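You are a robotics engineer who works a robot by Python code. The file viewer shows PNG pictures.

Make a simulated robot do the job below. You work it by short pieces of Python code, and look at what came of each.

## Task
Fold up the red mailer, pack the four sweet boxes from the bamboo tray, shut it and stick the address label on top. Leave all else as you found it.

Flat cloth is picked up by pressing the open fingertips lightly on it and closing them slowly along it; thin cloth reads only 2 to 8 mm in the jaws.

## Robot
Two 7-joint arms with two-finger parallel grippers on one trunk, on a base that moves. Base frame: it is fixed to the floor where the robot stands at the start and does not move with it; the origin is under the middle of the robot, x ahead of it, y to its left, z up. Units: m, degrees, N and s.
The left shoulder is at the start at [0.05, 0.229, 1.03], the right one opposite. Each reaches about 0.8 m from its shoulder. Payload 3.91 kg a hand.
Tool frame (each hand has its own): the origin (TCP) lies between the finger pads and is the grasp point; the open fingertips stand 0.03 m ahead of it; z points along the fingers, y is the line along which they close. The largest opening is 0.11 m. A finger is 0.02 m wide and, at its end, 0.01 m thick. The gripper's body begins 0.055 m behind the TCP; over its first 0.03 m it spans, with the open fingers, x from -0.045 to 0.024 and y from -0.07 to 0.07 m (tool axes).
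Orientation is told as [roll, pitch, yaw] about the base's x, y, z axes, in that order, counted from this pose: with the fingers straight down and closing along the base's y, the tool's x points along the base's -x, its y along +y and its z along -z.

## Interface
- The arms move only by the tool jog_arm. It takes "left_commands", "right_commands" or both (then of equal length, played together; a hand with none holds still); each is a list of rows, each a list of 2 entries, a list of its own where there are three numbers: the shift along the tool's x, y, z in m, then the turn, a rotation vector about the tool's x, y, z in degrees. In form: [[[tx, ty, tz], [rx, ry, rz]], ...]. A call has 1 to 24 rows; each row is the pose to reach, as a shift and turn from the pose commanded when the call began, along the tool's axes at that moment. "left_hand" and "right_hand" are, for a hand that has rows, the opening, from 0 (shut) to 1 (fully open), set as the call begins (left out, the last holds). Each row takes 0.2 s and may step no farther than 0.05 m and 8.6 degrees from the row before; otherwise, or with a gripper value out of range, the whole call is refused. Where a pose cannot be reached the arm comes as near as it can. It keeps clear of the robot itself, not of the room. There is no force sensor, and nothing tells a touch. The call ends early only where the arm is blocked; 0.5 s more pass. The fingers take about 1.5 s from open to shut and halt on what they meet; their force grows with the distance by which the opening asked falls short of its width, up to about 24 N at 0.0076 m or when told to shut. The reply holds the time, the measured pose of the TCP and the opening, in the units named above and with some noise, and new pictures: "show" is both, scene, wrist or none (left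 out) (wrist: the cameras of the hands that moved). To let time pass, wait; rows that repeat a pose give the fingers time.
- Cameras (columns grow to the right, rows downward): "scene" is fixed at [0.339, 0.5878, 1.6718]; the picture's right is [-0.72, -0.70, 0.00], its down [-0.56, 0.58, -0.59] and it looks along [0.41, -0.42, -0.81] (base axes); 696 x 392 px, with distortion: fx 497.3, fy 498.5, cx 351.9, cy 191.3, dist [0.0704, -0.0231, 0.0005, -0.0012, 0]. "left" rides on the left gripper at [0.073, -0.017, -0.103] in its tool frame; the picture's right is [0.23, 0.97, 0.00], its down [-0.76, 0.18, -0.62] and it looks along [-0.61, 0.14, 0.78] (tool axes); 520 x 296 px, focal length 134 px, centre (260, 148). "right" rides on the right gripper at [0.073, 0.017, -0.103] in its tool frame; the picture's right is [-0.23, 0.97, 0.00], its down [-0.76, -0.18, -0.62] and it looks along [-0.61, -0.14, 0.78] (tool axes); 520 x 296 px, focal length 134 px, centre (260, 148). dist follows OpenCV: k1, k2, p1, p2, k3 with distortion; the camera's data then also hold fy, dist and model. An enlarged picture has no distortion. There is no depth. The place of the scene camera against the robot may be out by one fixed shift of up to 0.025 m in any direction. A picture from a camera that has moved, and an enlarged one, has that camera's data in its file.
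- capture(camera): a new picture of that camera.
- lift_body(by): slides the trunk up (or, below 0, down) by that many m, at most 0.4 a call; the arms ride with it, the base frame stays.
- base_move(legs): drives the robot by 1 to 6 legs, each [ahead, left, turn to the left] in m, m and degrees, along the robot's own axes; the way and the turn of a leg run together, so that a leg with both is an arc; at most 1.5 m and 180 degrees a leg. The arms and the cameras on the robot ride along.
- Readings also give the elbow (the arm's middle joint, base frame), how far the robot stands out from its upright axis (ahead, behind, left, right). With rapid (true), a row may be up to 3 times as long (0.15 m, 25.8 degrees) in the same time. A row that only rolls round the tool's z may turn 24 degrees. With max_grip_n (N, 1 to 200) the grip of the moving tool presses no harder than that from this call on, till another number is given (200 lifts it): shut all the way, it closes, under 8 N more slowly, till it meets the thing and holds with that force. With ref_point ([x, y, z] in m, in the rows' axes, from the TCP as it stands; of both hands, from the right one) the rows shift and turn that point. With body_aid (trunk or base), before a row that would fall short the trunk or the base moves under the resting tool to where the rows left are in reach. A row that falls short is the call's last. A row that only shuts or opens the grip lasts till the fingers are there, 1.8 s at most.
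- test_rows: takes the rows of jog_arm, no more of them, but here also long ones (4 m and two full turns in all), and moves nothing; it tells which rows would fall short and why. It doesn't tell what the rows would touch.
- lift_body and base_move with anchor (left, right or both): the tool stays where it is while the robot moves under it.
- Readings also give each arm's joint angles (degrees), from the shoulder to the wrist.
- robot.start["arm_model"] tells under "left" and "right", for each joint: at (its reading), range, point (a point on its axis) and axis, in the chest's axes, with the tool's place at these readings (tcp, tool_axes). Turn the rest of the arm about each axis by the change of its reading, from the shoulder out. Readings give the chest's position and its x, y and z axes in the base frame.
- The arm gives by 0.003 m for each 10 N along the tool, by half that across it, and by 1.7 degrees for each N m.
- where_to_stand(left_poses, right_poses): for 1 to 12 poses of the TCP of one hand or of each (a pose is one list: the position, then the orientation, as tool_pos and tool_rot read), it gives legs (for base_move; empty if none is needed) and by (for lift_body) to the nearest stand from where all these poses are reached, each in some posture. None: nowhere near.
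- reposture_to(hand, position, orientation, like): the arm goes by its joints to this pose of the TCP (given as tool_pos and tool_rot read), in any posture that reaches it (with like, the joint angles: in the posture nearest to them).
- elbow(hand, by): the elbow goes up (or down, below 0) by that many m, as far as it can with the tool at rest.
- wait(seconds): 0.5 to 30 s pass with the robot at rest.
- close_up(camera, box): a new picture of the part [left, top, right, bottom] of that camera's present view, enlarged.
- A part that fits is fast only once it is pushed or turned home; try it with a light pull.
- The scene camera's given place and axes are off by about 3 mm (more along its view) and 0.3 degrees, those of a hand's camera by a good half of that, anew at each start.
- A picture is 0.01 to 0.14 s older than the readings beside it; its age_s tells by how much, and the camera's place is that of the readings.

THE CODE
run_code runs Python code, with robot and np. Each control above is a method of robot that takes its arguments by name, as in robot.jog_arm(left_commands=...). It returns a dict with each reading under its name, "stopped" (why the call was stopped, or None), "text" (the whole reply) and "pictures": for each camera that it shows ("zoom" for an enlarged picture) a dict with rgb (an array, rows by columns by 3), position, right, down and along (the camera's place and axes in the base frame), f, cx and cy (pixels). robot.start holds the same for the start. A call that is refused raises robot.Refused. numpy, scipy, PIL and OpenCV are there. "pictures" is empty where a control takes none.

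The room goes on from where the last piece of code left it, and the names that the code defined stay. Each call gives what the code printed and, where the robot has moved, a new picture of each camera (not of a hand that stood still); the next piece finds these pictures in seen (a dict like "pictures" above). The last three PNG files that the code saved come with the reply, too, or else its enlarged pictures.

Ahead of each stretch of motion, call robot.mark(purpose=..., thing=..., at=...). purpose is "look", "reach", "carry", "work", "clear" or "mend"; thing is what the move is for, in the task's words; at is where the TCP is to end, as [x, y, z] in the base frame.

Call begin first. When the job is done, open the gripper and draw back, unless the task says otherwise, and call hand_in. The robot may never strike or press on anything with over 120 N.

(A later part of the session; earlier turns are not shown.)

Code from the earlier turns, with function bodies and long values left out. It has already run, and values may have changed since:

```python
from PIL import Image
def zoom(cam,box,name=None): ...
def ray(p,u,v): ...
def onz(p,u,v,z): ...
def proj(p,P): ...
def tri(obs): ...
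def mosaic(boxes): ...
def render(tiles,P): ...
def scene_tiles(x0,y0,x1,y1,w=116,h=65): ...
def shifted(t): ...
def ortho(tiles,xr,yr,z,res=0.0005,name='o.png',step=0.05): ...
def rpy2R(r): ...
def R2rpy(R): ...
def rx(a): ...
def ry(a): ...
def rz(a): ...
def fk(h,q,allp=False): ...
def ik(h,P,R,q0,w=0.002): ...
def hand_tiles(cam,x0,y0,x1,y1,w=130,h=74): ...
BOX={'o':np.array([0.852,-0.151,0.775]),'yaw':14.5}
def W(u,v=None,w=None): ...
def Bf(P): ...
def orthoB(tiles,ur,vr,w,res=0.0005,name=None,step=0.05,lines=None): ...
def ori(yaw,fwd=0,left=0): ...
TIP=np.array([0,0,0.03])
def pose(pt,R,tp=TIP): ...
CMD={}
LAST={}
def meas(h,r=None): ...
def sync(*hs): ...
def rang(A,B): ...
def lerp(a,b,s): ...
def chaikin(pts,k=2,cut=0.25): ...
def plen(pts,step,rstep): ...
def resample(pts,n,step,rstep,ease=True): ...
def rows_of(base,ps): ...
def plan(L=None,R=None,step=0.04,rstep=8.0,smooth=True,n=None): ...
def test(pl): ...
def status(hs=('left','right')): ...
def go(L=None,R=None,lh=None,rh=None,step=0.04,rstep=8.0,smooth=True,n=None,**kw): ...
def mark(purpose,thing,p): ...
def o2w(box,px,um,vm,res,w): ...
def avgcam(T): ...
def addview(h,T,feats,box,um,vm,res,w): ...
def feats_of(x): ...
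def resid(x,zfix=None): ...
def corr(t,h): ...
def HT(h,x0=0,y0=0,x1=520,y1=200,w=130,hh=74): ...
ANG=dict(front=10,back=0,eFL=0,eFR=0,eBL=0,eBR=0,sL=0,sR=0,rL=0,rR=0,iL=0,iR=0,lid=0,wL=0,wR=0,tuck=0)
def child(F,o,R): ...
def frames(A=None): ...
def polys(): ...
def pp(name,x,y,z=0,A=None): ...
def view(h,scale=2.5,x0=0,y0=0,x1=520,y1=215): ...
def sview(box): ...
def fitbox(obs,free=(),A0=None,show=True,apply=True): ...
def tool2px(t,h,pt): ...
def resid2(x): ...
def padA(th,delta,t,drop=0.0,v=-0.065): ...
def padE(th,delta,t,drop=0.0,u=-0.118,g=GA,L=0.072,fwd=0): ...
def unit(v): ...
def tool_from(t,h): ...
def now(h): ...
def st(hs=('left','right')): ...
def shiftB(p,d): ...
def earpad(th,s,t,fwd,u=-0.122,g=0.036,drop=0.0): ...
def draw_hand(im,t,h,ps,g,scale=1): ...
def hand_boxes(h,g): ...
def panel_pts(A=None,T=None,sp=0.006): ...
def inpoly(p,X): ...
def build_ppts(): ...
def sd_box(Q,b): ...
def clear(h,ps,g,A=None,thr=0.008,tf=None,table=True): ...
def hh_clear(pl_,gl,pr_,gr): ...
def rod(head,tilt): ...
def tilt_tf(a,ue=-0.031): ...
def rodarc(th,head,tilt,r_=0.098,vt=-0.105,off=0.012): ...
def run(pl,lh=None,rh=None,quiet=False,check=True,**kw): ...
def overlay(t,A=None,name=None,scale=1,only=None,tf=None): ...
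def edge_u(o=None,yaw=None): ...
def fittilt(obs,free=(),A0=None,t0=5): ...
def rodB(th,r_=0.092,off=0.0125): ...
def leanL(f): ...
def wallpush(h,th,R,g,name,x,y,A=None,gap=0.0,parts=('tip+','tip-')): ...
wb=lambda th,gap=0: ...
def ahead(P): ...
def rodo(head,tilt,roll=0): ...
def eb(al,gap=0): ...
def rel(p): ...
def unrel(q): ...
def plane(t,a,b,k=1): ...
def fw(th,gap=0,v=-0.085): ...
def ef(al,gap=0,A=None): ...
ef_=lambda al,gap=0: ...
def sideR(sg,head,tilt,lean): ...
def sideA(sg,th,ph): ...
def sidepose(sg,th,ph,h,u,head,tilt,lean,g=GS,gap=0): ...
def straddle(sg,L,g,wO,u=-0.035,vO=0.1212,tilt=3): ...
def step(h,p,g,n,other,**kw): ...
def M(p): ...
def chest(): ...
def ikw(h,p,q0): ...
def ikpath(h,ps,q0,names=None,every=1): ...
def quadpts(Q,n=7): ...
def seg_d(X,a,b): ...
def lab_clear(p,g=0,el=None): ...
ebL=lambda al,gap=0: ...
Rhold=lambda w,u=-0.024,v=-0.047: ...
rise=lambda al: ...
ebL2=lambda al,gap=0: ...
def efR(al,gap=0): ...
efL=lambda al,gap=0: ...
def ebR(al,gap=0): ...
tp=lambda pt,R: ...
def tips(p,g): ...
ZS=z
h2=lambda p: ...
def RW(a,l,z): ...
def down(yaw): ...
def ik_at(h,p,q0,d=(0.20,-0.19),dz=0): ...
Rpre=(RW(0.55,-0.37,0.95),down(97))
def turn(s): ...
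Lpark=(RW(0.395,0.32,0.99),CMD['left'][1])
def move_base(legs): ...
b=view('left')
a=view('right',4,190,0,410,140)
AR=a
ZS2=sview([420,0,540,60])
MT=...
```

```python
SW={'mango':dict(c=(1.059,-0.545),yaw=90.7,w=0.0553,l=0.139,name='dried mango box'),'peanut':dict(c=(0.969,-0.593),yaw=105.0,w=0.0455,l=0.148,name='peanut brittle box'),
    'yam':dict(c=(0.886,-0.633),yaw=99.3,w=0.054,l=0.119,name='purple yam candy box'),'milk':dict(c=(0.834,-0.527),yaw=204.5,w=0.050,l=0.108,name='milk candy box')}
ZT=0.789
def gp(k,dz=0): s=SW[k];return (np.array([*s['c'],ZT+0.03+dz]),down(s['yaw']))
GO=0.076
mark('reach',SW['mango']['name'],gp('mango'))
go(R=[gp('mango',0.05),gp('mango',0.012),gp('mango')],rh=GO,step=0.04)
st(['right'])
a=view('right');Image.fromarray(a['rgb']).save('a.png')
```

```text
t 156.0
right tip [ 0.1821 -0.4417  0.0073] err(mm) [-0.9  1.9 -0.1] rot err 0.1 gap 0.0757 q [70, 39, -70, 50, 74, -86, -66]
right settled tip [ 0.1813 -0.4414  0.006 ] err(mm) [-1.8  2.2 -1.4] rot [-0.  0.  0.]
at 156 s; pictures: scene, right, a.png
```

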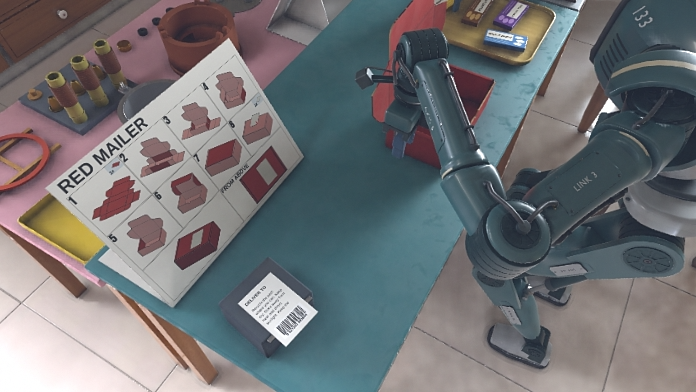

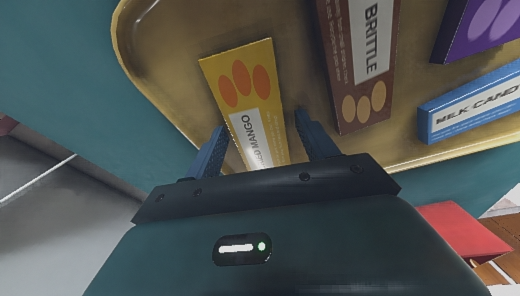

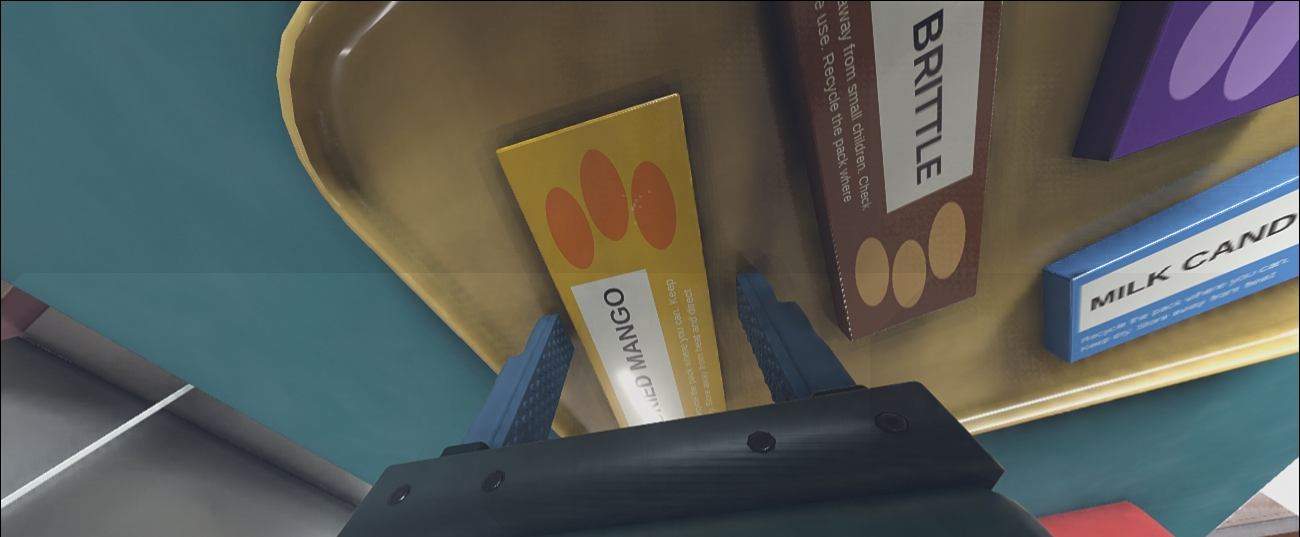

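```python
def grip(k):
    r=run({'right':[CMD['right']]},rh=0.0,max_grip_n=12,quiet=True);g=r['right_finger_gap'];print('gap',g)
    assert abs(g-SW[k]['w'])<0.006
def bp(u,v,w): return pose([u,v,w],down(BOX['yaw']+90))
def carry(k,level,u=-0.002,v=0.0):
    wt=0.0025+0.012*level+0.002+0.001
    end=bp(u,v,wt);up=gp(k,0.075);over=bp(-0.016,-0.20,0.125)
    over=(over[0],lerp(up,over,1.0 if k!='milk' else 0.85)[1])
    pl=plan(R=[up,over,bp(u-0.008,v-0.004,0.122),bp(u,v,wt+0.025),end],step=0.045)
    for p in pl['right']:
        c=[x for x in clear('right',p,SW[k]['w'],dict(lid=-2),thr=0.005) if x[0] not in('base','table')]
        s=SW[k];Cn=np.array([[a*s['l']/2,b*s['w']/2,0.032] for a in np.linspace(-1,1,9) for b in(-1,1)]);Q=Bf(p[0]+Cn@p[1].T)
        hit=[q for q in Q if q[2]<0.093 and abs(q[0])<0.09 and abs(q[1])<0.135 and (abs(q[0])>0.066 or abs(q[1])>0.10)]
        if c or hit: print('near',Bf(p[0]).round(3),c,hit[:1]);raise RuntimeError('path')
    mark('carry',SW[k]['name'],end);run(pl);st(['right'])
grip('mango');carry('mango',0)
a=view('right');Image.fromarray(a['rgb']).save('a.png')
```

```text
gap 0.0574
t 161.0
right tip [-0.0005  0.0006  0.0059] err(mm) [1.5 0.6 0.4] rot err 0.2 gap 0.0574 q [72, 4, -89, 85, 72, -88, -8]
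right settled tip [-0.0019 -0.0001  0.0051] err(mm) [ 0.1 -0.  -0.4] rot [-0.1  0.   0.2]
at 161 s; pictures: scene, right, a.png
```

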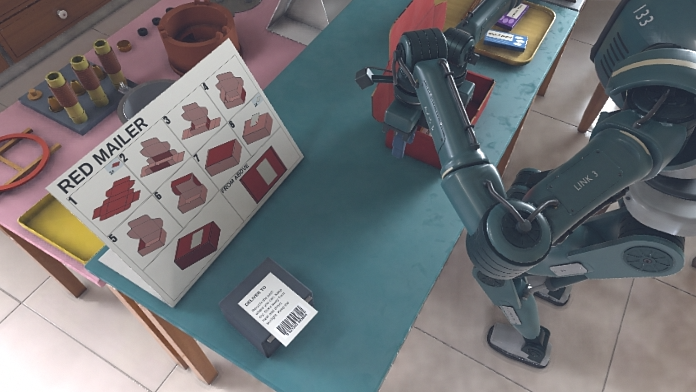

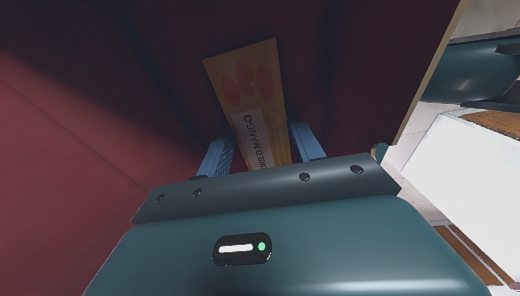

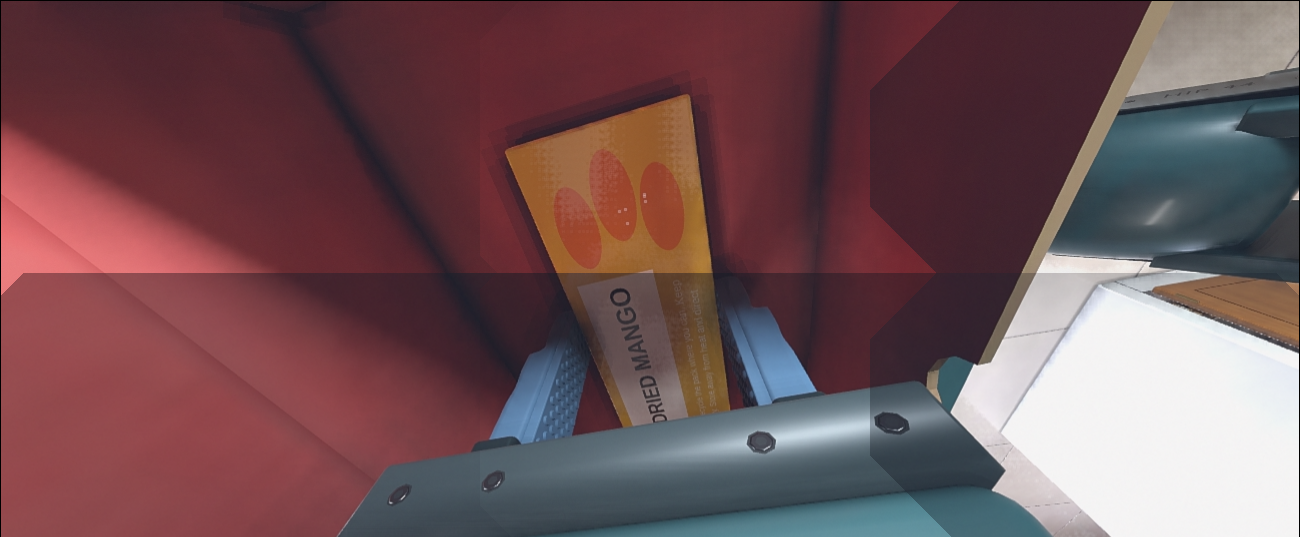

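```python
for w_ in (0.010,0.013,0.016,0.019):
    p1=Bf(onz(a,505,152,BOX['o'][2]+w_));p2=Bf(onz(a,689,96,BOX['o'][2]+w_));print(w_,p1.round(4),p2.round(4),np.linalg.norm(p1-p2).round(4))
b=view('left',4,320,40,500,180);overlay(b,None,'b.png',only=['base','iL','iR']);
z3=sview([380,40,510,180]);Image.fromarray(z3['rgb']).save('c.png')
```

```text
0.01 [ 0.0289 -0.0704  0.01  ] [-0.0304 -0.0708  0.01  ] 0.0593
0.013 [ 0.0278 -0.0704  0.013 ] [-0.0301 -0.0709  0.013 ] 0.0579
0.016 [ 0.0267 -0.0705  0.016 ] [-0.0299 -0.0709  0.016 ] 0.0565
0.019 [ 0.0256 -0.0705  0.019 ] [-0.0296 -0.0709  0.019 ] 0.0551
at 161 s; pictures: b.png, c.png
```

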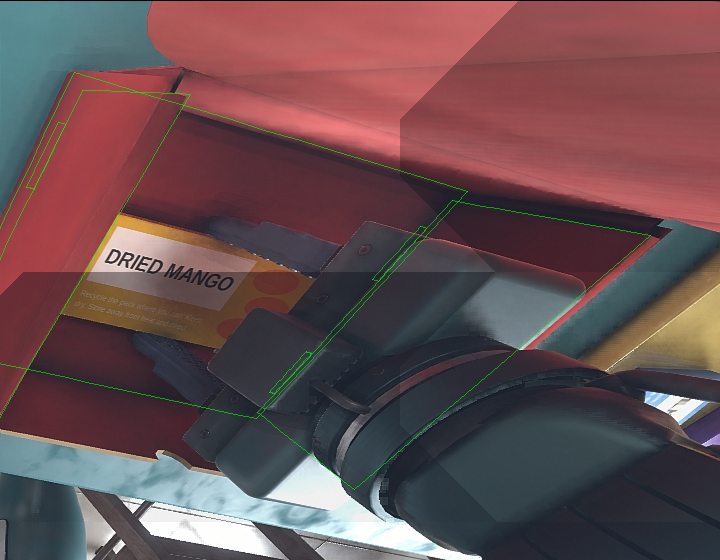

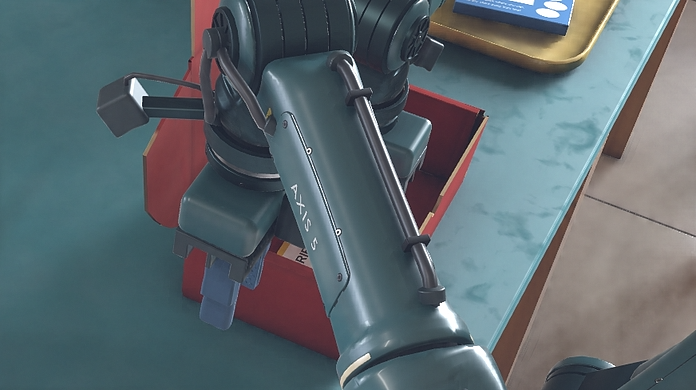

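```python
def fetch(k,g):
    c=CMD['right'];tgt=gp(k)
    mark('clear','sweet box in the mailer',shiftB(c,[0,0,0.1]))
    run({'right':[c]},rh=g,quiet=True)
    over=bp(-0.016,-0.20,0.12);over=(over[0],lerp(over,tgt,0.25 if k=='milk' else 0.0)[1])
    pl=plan(R=[bp(-0.006,-0.002,0.12),over,gp(k,0.065),gp(k,0.015),tgt],step=0.045)
    for p in pl['right']:
        cc=[x for x in clear('right',p,g,dict(lid=-2),thr=0.005) if x[0] not in('base','table')]
        if cc: print('near',Bf(p[0]).round(3),cc);raise RuntimeError('path')
    mark('reach',SW[k]['name'],tgt);run(pl);st(['right'])
    a=view('right');Image.fromarray(a['rgb']).save('a.png');return a
SW['peanut']['w']=0.047;SW['yam']['w']=0.055;SW['milk']['w']=0.0515;ZT=0.7885
a=fetch('peanut',0.072)
```

```text
t 165.0
right tip [ 0.0847 -0.4688  0.0094] err(mm) [ 0.8 -1.   2.5] rot err 0.2 gap 0.0726 q [68, 61, -78, 82, 80, -82, -70]
right settled tip [ 0.0855 -0.4687  0.0103] err(mm) [ 1.6 -1.   3.4] rot [-0.1  0.1  0.1]
at 165 s; pictures: scene, right, a.png
```

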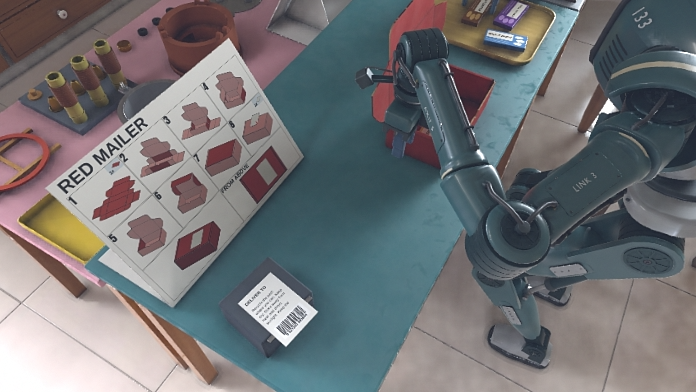

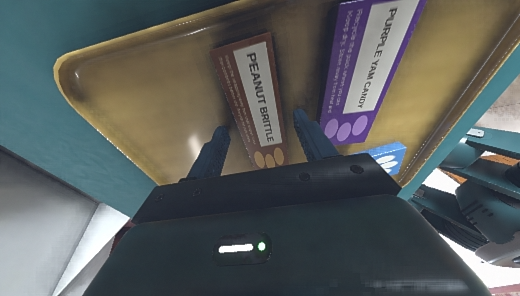

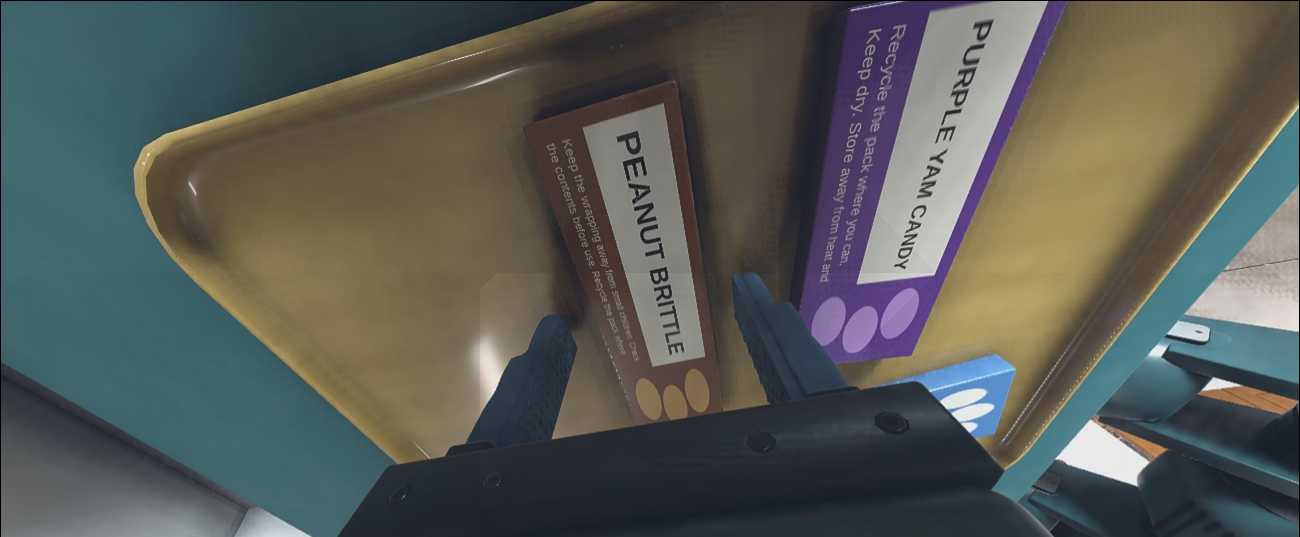

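```python
X,e=tri([(a,525,127),(ZS,*h2((700,14)))]);print(X,e)
X,e=tri([(a,676,81),(ZS,*h2((825,52)))]);print(X,e)
X,e=tri([(a,913,354),(AR,684,243)]);print('yam near-left',X,e)
X,e=tri([(a,913,354),(ZS2,*h2((1066,357)))]);print('yam near-left',X,e)
for z_ in (0.795,0.798,0.801):
    p1=onz(a,525,127,z_);p2=onz(a,676,81,z_);print(z_,p1.round(4),p2.round(4),np.linalg.norm(p1-p2).round(4))
P,R=now('right');print('tip',P+R@TIP,CMD['right'][0])
```

```text
[ 1.0107 -0.6602  0.8007] [0.0008520655369273481, 0.0008520655369275274]
[ 0.9657 -0.6724  0.8005] [0.00012050067637232542, 0.00012050067637244595]
yam near-left [ 0.8478 -0.5789  0.7967] [0.0011429515879123073, 0.001142951587912146]
yam near-left [ 0.8481 -0.5809  0.7988] [0.0005169589426447774, 0.0005169589426450409]
0.795 [ 1.0116 -0.6602  0.795 ] [ 0.9654 -0.6726  0.795 ] 0.0478
0.798 [ 1.0107 -0.6604  0.798 ] [ 0.9656 -0.6725  0.798 ] 0.0467
0.801 [ 1.0098 -0.6605  0.801 ] [ 0.9658 -0.6723  0.801 ] 0.0456
tip [ 0.9708 -0.5936  0.7919] [ 0.969  -0.593   0.8185]
at 165 s; pictures: none, as the robot has not moved
```

```python
def grip(k,dz=0):
    c=CMD['right'];r=run({'right':[(c[0]+[0,0,dz],c[1])]},rh=0.0,max_grip_n=12,quiet=True);g=r['right_finger_gap'];print('gap',g,'tip z',r['right_tool_pos'][2]-0.03)
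    assert abs(g-SW[k]['w'])<0.006
grip('peanut',-0.002);carry('peanut',1)
a=view('right');Image.fromarray(a['rgb']).save('a.png')
b=view('left',4,320,40,500,180);Image.fromarray(b['rgb']).save('b.png')
```

```text
gap 0.0491 tip z 0.7891
t 169.7
right tip [-0.0016 -0.0018  0.0194] err(mm) [ 0.4 -1.8  1.9] rot err 0.2 gap 0.0476 q [72, 4, -87, 86, 72, -90, -8]
right settled tip [-0.0019 -0.      0.0185] err(mm) [0. 0. 1.] rot [-0.1 -0.1  0.2]
at 170 s; pictures: scene, right, a.png, b.png
```

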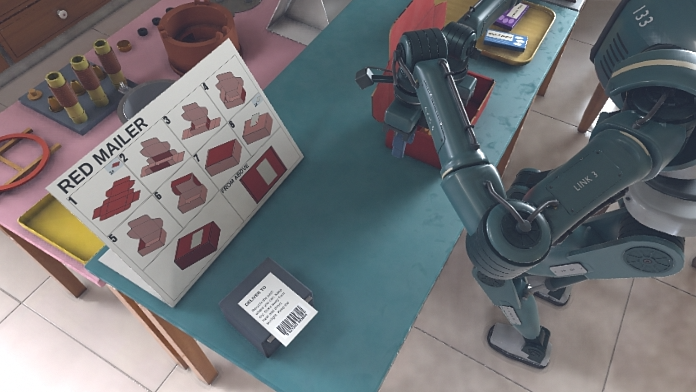

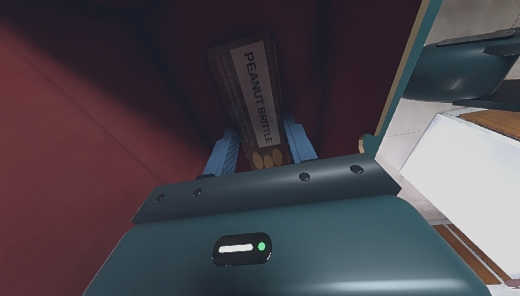

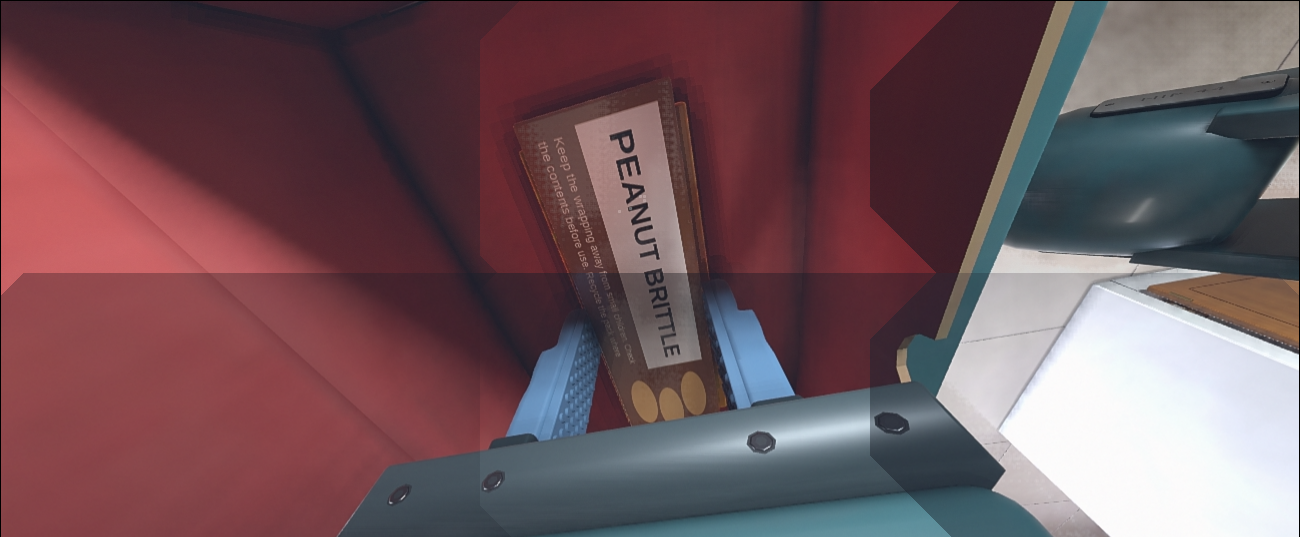

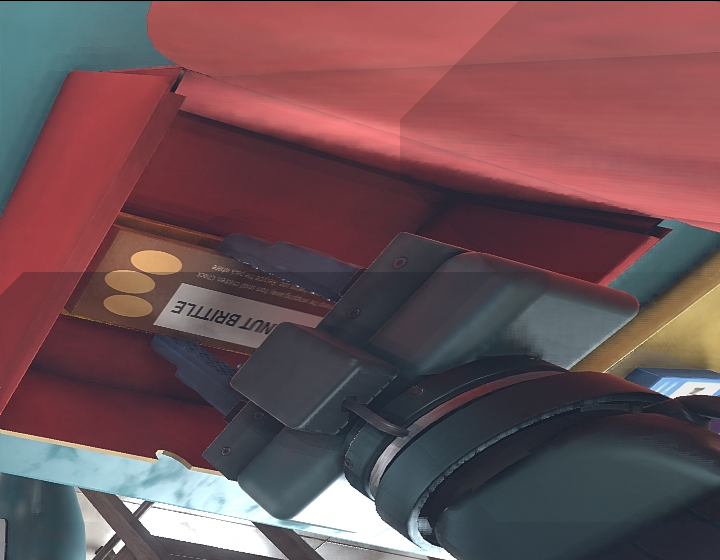

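```python
ZT=0.788;SW['yam']['c']=(0.8855,-0.634)
a=fetch('yam',0.076)
```

```text
t 174.0
right tip [-0.0091 -0.488   0.0051] err(mm) [-1.9 -1.5 -1.3] rot err 0.2 gap 0.0758 q [59, 78, -75, 102, 80, -76, -60]
right settled tip [-0.0084 -0.4872  0.0064] err(mm) [-1.3 -0.7 -0. ] rot [ 0.2 -0.   0.1]
at 174 s; pictures: scene, right, a.png
```

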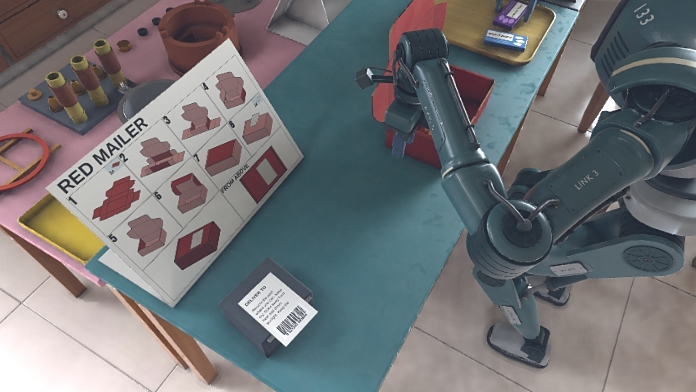

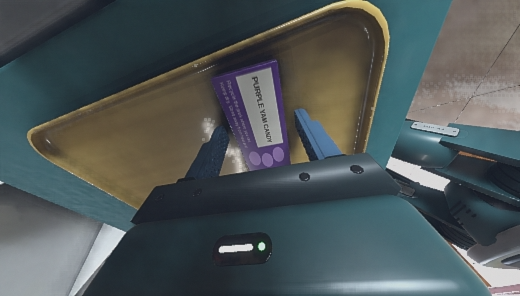

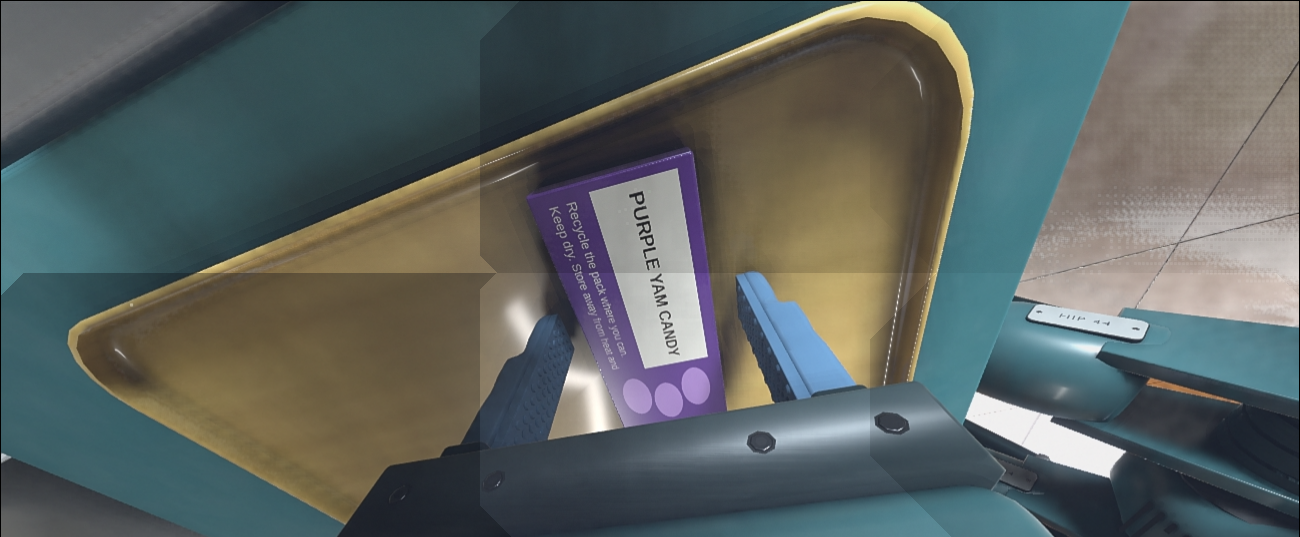

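```python
grip('yam');carry('yam',1.92)
a=view('right');Image.fromarray(a['rgb']).save('a.png')
b=view('left',4,320,40,500,180);Image.fromarray(b['rgb']).save('b.png')
```

```text
gap 0.0557 tip z 0.7865
t 178.9
right tip [-0.003  -0.0009  0.0302] err(mm) [-1.  -1.   1.7] rot err 0.2 gap 0.0557 q [72, 4, -86, 87, 72, -91, -7]
right settled tip [-0.0033 -0.0002  0.0315] err(mm) [-1.3 -0.3  3. ] rot [ 0.1  0.  -0.2]
at 179 s; pictures: scene, right, a.png, b.png
```

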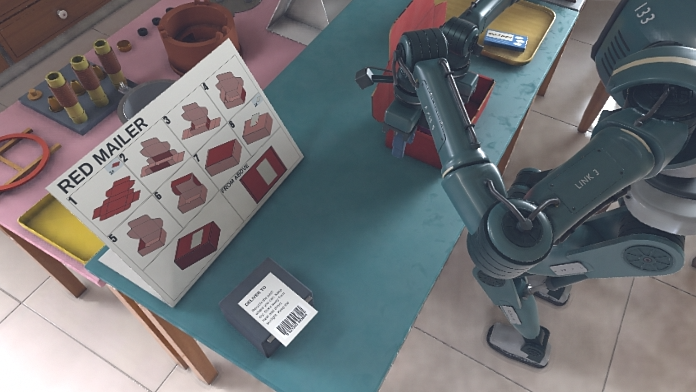

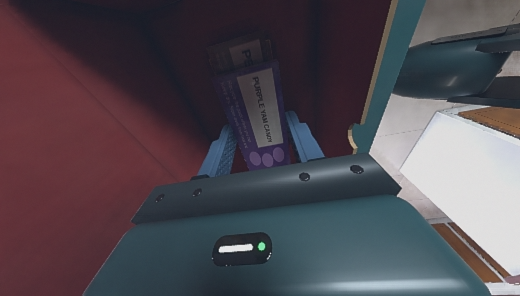

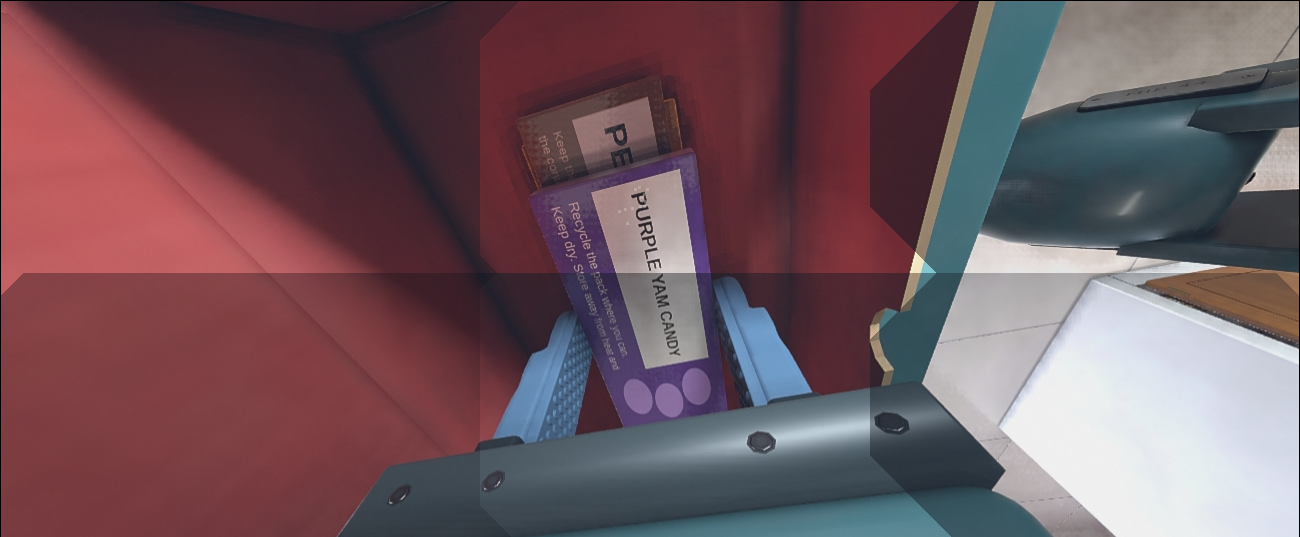

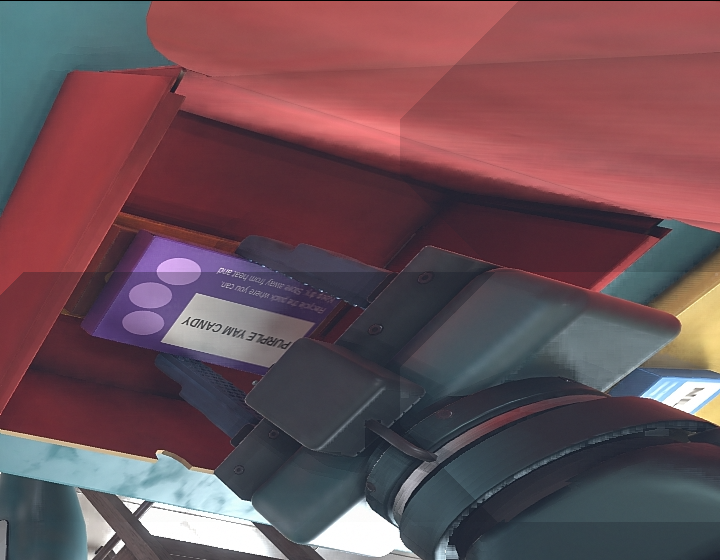

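```python
ZT=0.7885;SW['milk']['c']=(0.8332,-0.528)
a=fetch('milk',0.074)
```

```text
t 183.5
right tip [-0.0283 -0.3717  0.0073] err(mm) [ 3.2 -0.8  0.4] rot err 0.3 gap 0.0734 q [65, 69, -83, 116, 75, -79, -142]
right settled tip [-0.0307 -0.3716  0.007 ] err(mm) [ 0.9 -0.7  0.1] rot [0.1 0.3 0.1]
at 184 s; pictures: scene, right, a.png
```

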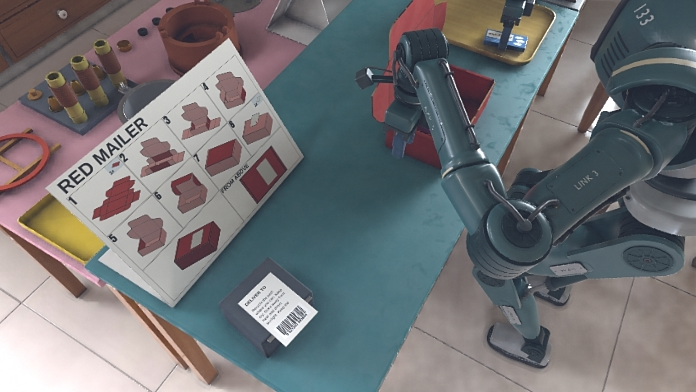

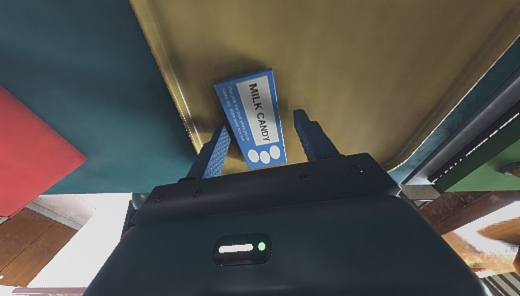

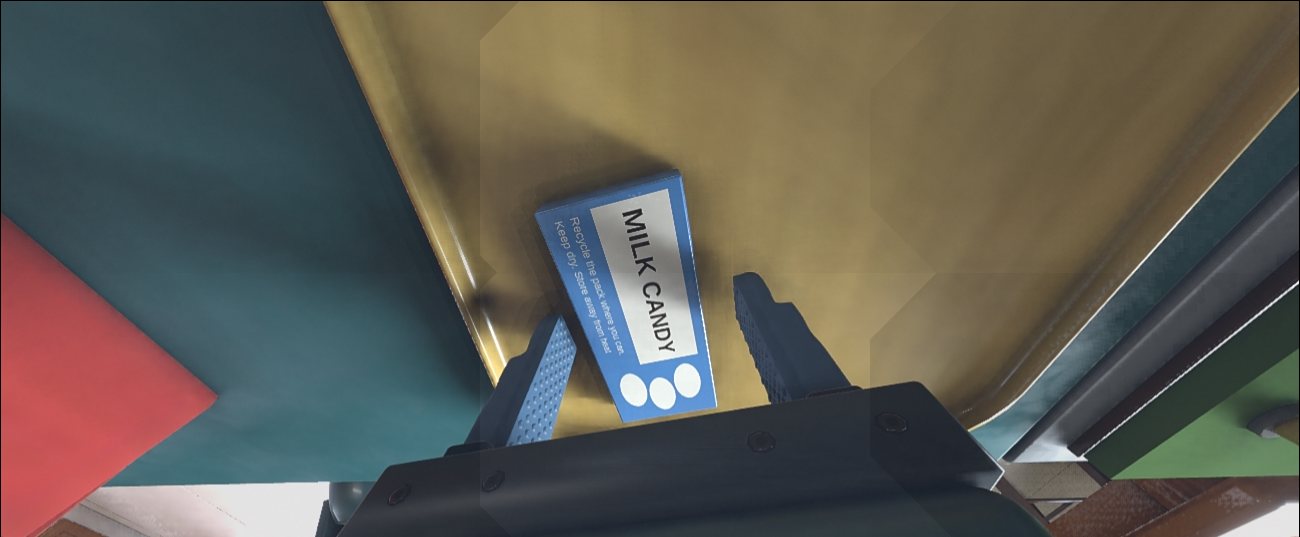

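```python
grip('milk');carry('milk',3.05)
a=view('right');Image.fromarray(a['rgb']).save('a.png')
b=view('left',4,320,40,500,180);Image.fromarray(b['rgb']).save('b.png')
```

```text
gap 0.0516 tip z 0.7889999999999999
t 189.1
right tip [0.0004 0.001  0.0459] err(mm) [2.4 1.  3.8] rot err 0.1 gap 0.0516 q [74, 4, -86, 87, 74, -92, -7]
right settled tip [-0.0014  0.0018  0.0464] err(mm) [0.5 1.8 4.3] rot [ 0.  -0.2  0.1]
at 189 s; pictures: scene, right, a.png, b.png
```

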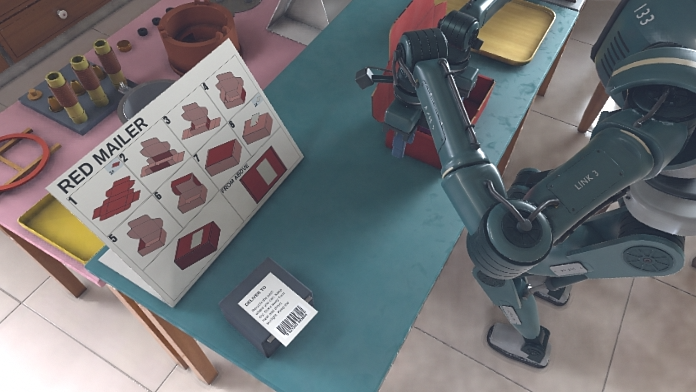

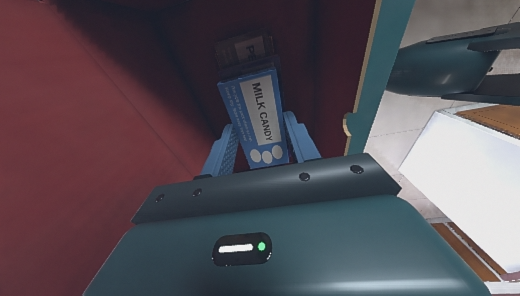

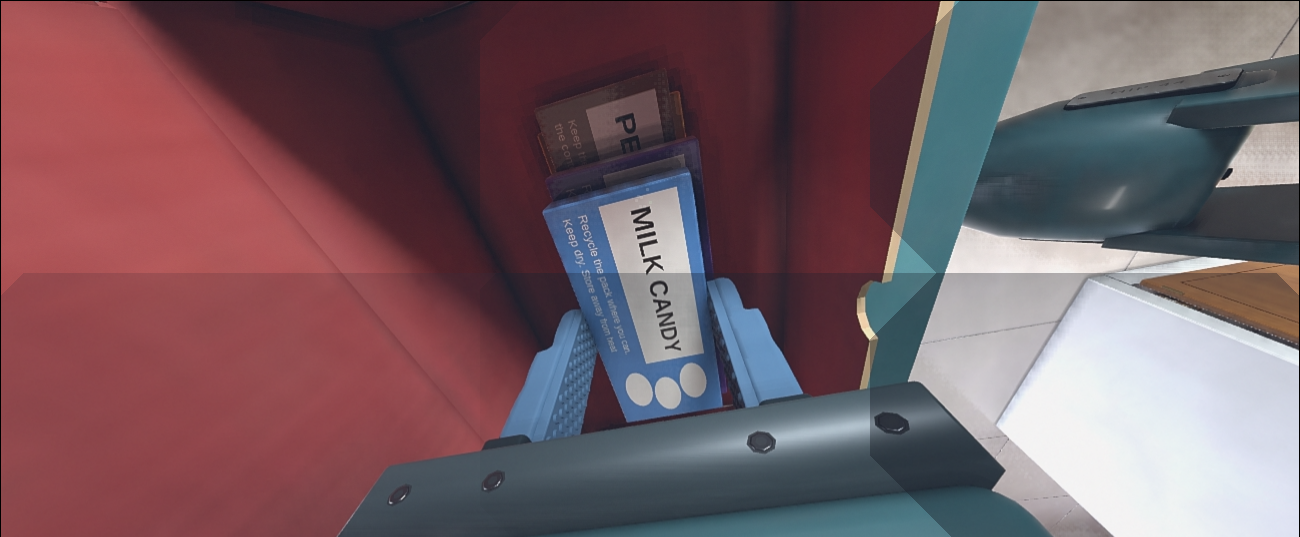

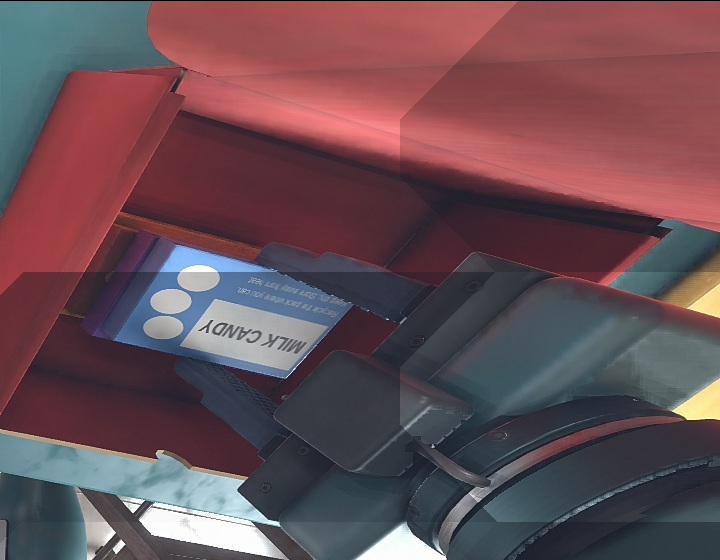

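```python
b=view('left',3,300,0,520,190);Image.fromarray(b['rgb']).save('a.png');BL=b
ZL=sview([355,0,475,160]);Image.fromarray(ZL['rgb']).resize((1392,780),Image.BICUBIC).save('b.png')
def wingR(th,al,back=90,gam=18,xp=0.036,yp=0.104,side=1,off=0):
    "right hand on the right wing; al is the lid's lean from upright; side=1: camera toward the crease"
    F=frames(dict(wR=th,back=back,lid=al+90-back))['wR'];X,Y=F[1][:,0],F[1][:,1];g=np.radians(gam)
    z=-(np.sin(g)*X+np.cos(g)*Y);x=side*(-np.cos(g)*X+np.sin(g)*Y)
    R=rz(BOX['yaw'])@np.stack([x,np.cross(z,x),z],1)
    return pose(F[0]+xp*X+yp*Y-z*off,R)
def wA(th,al,back=90): return dict(wR=th,wL=th,back=back,lid=al+90-back)
SEQ=[(0,-4),(30,-4),(60,-4),(96,-4),(96,15),(95,35),(93,50),(91,60)]
c0,A0=chest();print(ahead(BOX['o']))
for side_ in (1,-1):
    print('side',side_)
    for th,al in SEQ:
        p=wingR(th,al,side=side_);print(th,al,[c for c in clear('right',p,0.002,wA(th,al),thr=0.008) if c[0]!='wR'])
    for dz in (0.0,0.1):
        for h in ('right','left'):
            q=[80,40,-75,70,75,-105,-165 if side_>0 else -20];out=[]
            for th,al in SEQ:
                p=wingR(th,al,side=side_);p=M(p) if h=='left' else p
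                q,e,er=ik_at(h,p,q,d=(-0.075,0.07),dz=dz);out.append((q.round().astype(int).tolist(),round(e*1000),round(er)))
            print(h,dz,out[0],out[3],out[5],out[7])
```

```text
[0.4099 0.0661 0.7816]
side 1
0 -4 []
30 -4 []
60 -4 []
96 -4 []
96 15 []
95 35 []
93 50 []
91 60 [('sR', 'tip+', 7.6), ('rR', 'tip+', 7.6), ('iR', 'tip+', 7.7)]
right 0.0 ([132, 26, -147, 109, 85, -24, -172], 53, 36) ([98, 29, -91, 93, 84, -88, -110], 0, 0) ([88, 37, -103, 132, 27, -91, -74], 0, 0) ([77, 31, -125, 130, -18, -104, -62], 0, 0)
left 0.0 ([132, 25, -147, 108, 85, -23, -172], 53, 36) ([98, 28, -91, 92, 84, -88, -110], 0, 0) ([89, 35, -103, 132, 28, -91, -73], 0, 0) ([78, 29, -125, 129, -17, -104, -62], 0, 0)
right 0.1 ([118, 26, -147, 103, 77, -21, -172], 45, 31) ([103, 25, -116, 93, 87, -66, -105], 0, 0) ([89, 29, -125, 124, 16, -83, -56], 0, 0) ([73, 19, -139, 113, -17, -104, -44], 0, 0)
left 0.1 ([118, 24, -147, 102, 78, -20, -172], 44, 31) ([103, 24, -115, 92, 87, -66, -106], 0, 0) ([89, 27, -124, 123, 16, -83, -56], 0, 0) ([74, 18, -139, 113, -17, -104, -44], 0, 0)
side -1
0 -4 []
30 -4 []
60 -4 []
96 -4 []
96 15 []
95 35 []
93 50 []
91 60 [('sR', 'tip-', 7.6), ('rR', 'tip-', 7.6), ('iR', 'tip-', 7.7)]
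right 0.0 ([81, 28, -63, 66, 90, -100, -52], 0, 0) ([79, 25, -65, 93, 67, -106, 65], 0, 0) ([65, 37, -80, 132, 18, -99, 89], 0, 0) ([56, 38, -103, 130, -30, -96, 99], 0, 0)
left 0.0 ([81, 27, -63, 65, 90, -100, -52], 0, 0) ([79, 24, -65, 92, 66, -106, 65], 0, 0) ([66, 36, -81, 132, 18, -99, 89], 0, 0) ([57, 37, -103, 129, -29, -96, 99], 0, 0)
right 0.1 ([72, 29, -66, 66, 87, -90, -55], 0, 0) ([66, 26, -65, 93, 56, -99, 64], 0, 0) ([49, 37, -82, 124, 0, -89, 89], 0, 0) ([39, 36, -98, 113, -43, -85, 105], 0, 0)
left 0.1 ([72, 27, -66, 65, 86, -90, -56], 0, 0) ([66, 24, -65, 92, 55, -99, 63], 0, 0) ([49, 36, -83, 123, 0, -89, 88], 0, 0) ([40, 35, -99, 113, -43, -86, 105], 0, 0)
at 189 s; pictures: a.png, b.png
```

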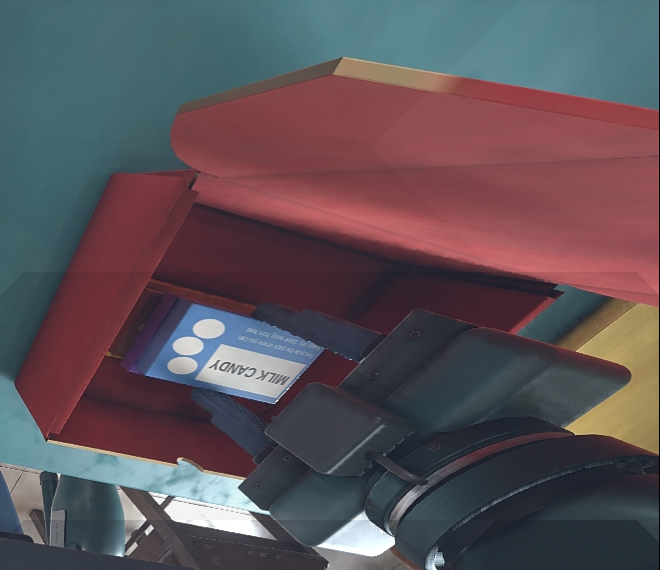

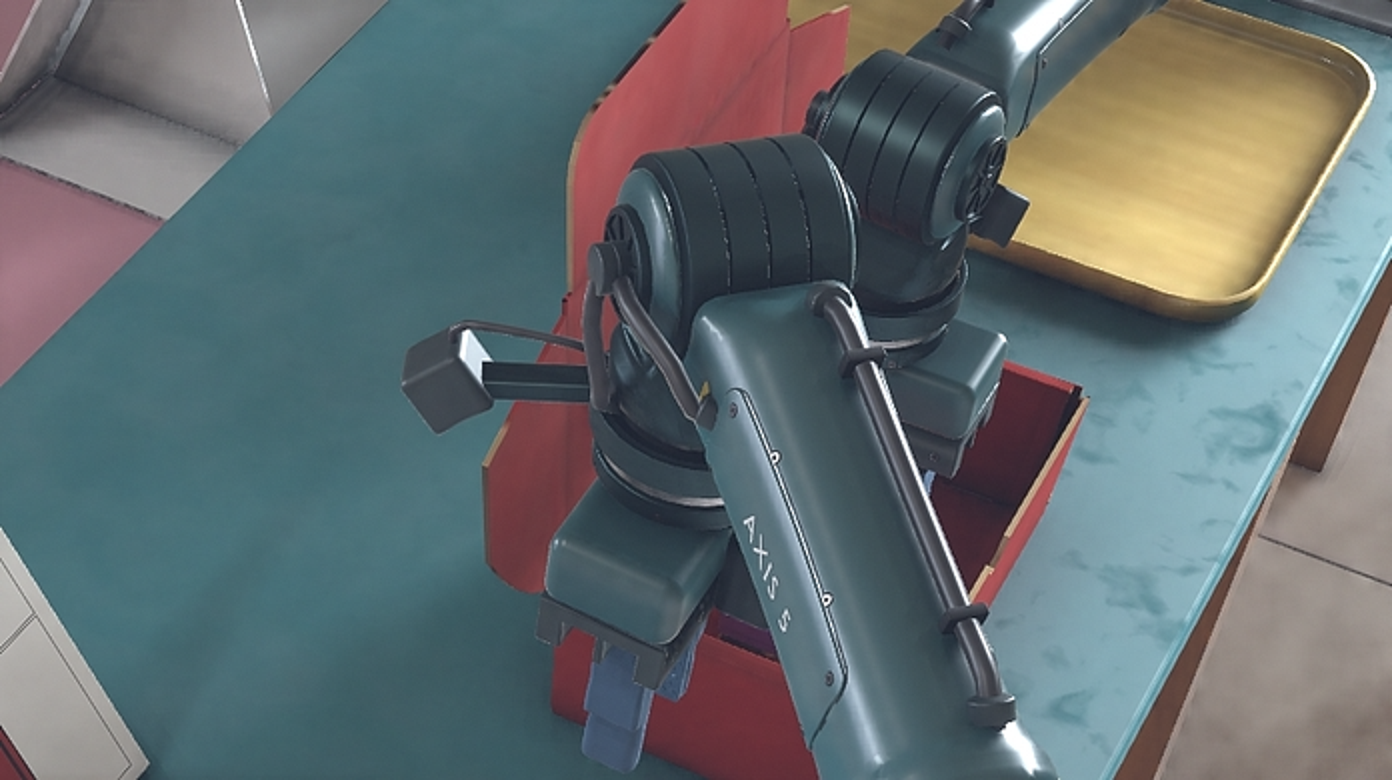

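```python
for nm,pl_,ps_ in [('wing top',(342,66),(485,466)),('wing low',(181,109),(487,563)),('front-left top',(47,437),None)]:
    if ps_: X,e=tri([(BL,*pl_),(ZL,*h2(ps_))]);print(nm,Bf(X).round(4),e)
obs=[(BL,(342,66),'wL',(0.0705,-0.121,0)),(ZL,h2((485,466)),'wL',(0.0705,-0.121,0)),(BL,(181,109),'wL',(0.0705,-0.066,0)),(ZL,h2((487,563)),'wL',(0.0705,-0.066,0)),
     (BL,(47,440),'front',(0.0782,-0.116,0)),(ZL,h2((1086,398)),'front',(0.0782,0.116,0)),(ZL,h2((553,712)),'base',(0.0778,0.121,-0.0015)),(BL,(109,175),'base',(0.0778,0.121,-0.0005)),
     (BL,(195,175),'back',(0.0782,0.112,0)),(ZL,h2((847,10)),'wR',(0.0705,0.121,0))]
s=fitbox(obs,free=('back','lid','front','wL','wR'),apply=False)
overlay(BL,dict(back=s.x[3],lid=s.x[4],front=s.x[5]),'a.png',only=['back','lid','wL','front','base']);
```

```text
wing top [0.0869 0.187  0.2066] [0.0012054430714400239, 0.0012054430714398827]
wing low [0.0865 0.1809 0.1471] [0.0015836983341356622, 0.0015836983341358131]
shift(mm, box axes) [0.3 1.5 0. ] dyaw 0.64 {'back': np.float64(87.8), 'lid': np.float64(0.5), 'front': np.float64(86.2), 'wL': np.float64(-5.8), 'wR': np.float64(-3.0)} res [1.1 1.6 3.2 1.4 0.8 1.8 1.5 1.4 4.5 0.7]
at 189 s; pictures: a.png
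```

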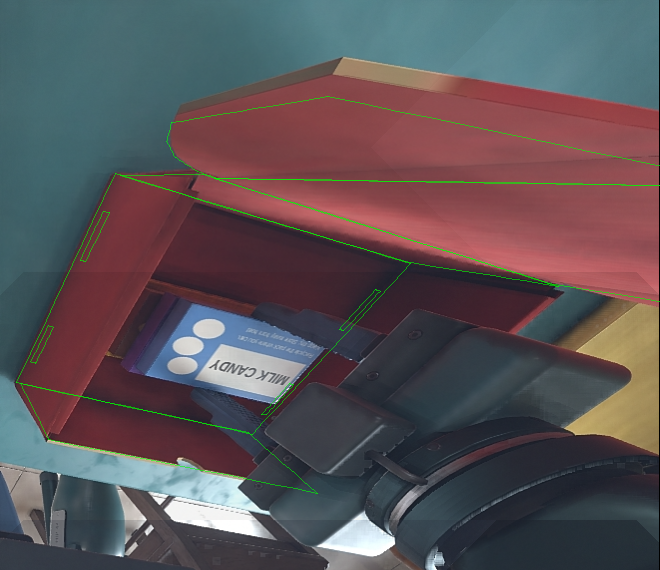

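```python
ANG.update(back=86.5,lid=0.5,front=87)
c=CMD['right'];tgt=bp(0.0,-0.215,0.20)
mark('clear','milk candy box',tgt)
run({'right':[shiftB(c,[0,0,0.003])]},rh=0.07,quiet=True)
pl=plan(R=[bp(-0.006,-0.002,0.135),tgt],step=0.047)
print([x for p in pl['right'] for x in clear('right',p,0.07,thr=0.005) if x[0] not in('base','table')])
run(pl,quiet=True)
robot.mark(purpose='reach',thing='mailer lid wings',at=[round(float(x),3) for x in tgt[0]+rz(14.4)@np.array([-0.078,0.07,0])])
r=move_base([[-0.078,0.07,0]])
a=view('right');overlay(a,None,'a.png');b=view('left');overlay(b,None,'b.png')
```

```text
[]
time_s: 193.4
left_tool_pos: [0.6019, 0.1294, 0.9914]
left_tool_rot: [-0.1, 2.9, -165.7]
left_finger_gap: 0.0299
left_joint angles: [81.5, 71.1, -68.8, 117.3, 91.4, -101.0, -134.7]
left_elbow: [0.3324, 0.2627, 1.1103]
right_tool_pos: [0.7329, -0.3219, 1.0134]
right_tool_rot: [0.0, 0.0, 104.4]
right_finger_gap: 0.0697
right_joint angles: [92.1, 41.6, -76.9, 111.8, 97.0, -102.8, -18.6]
right_elbow: [0.6918, -0.6109, 1.1356]
trunk travel left (down, up): [-0.341, 0.162]
robot x, y, heading: [0.3014, -0.282, 14.5]
stands out: [0.489, 0.295, 0.583, 0.484]
chest position: [0.3003, -0.28, 1.1232]
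chest axes: [[0.9678, 0.2518, 0.0003], [-0.2518, 0.9678, -0.0003], [-0.0004, 0.0002, 1.0]]
at 193 s; pictures: scene, right, left, a.png, b.png
```

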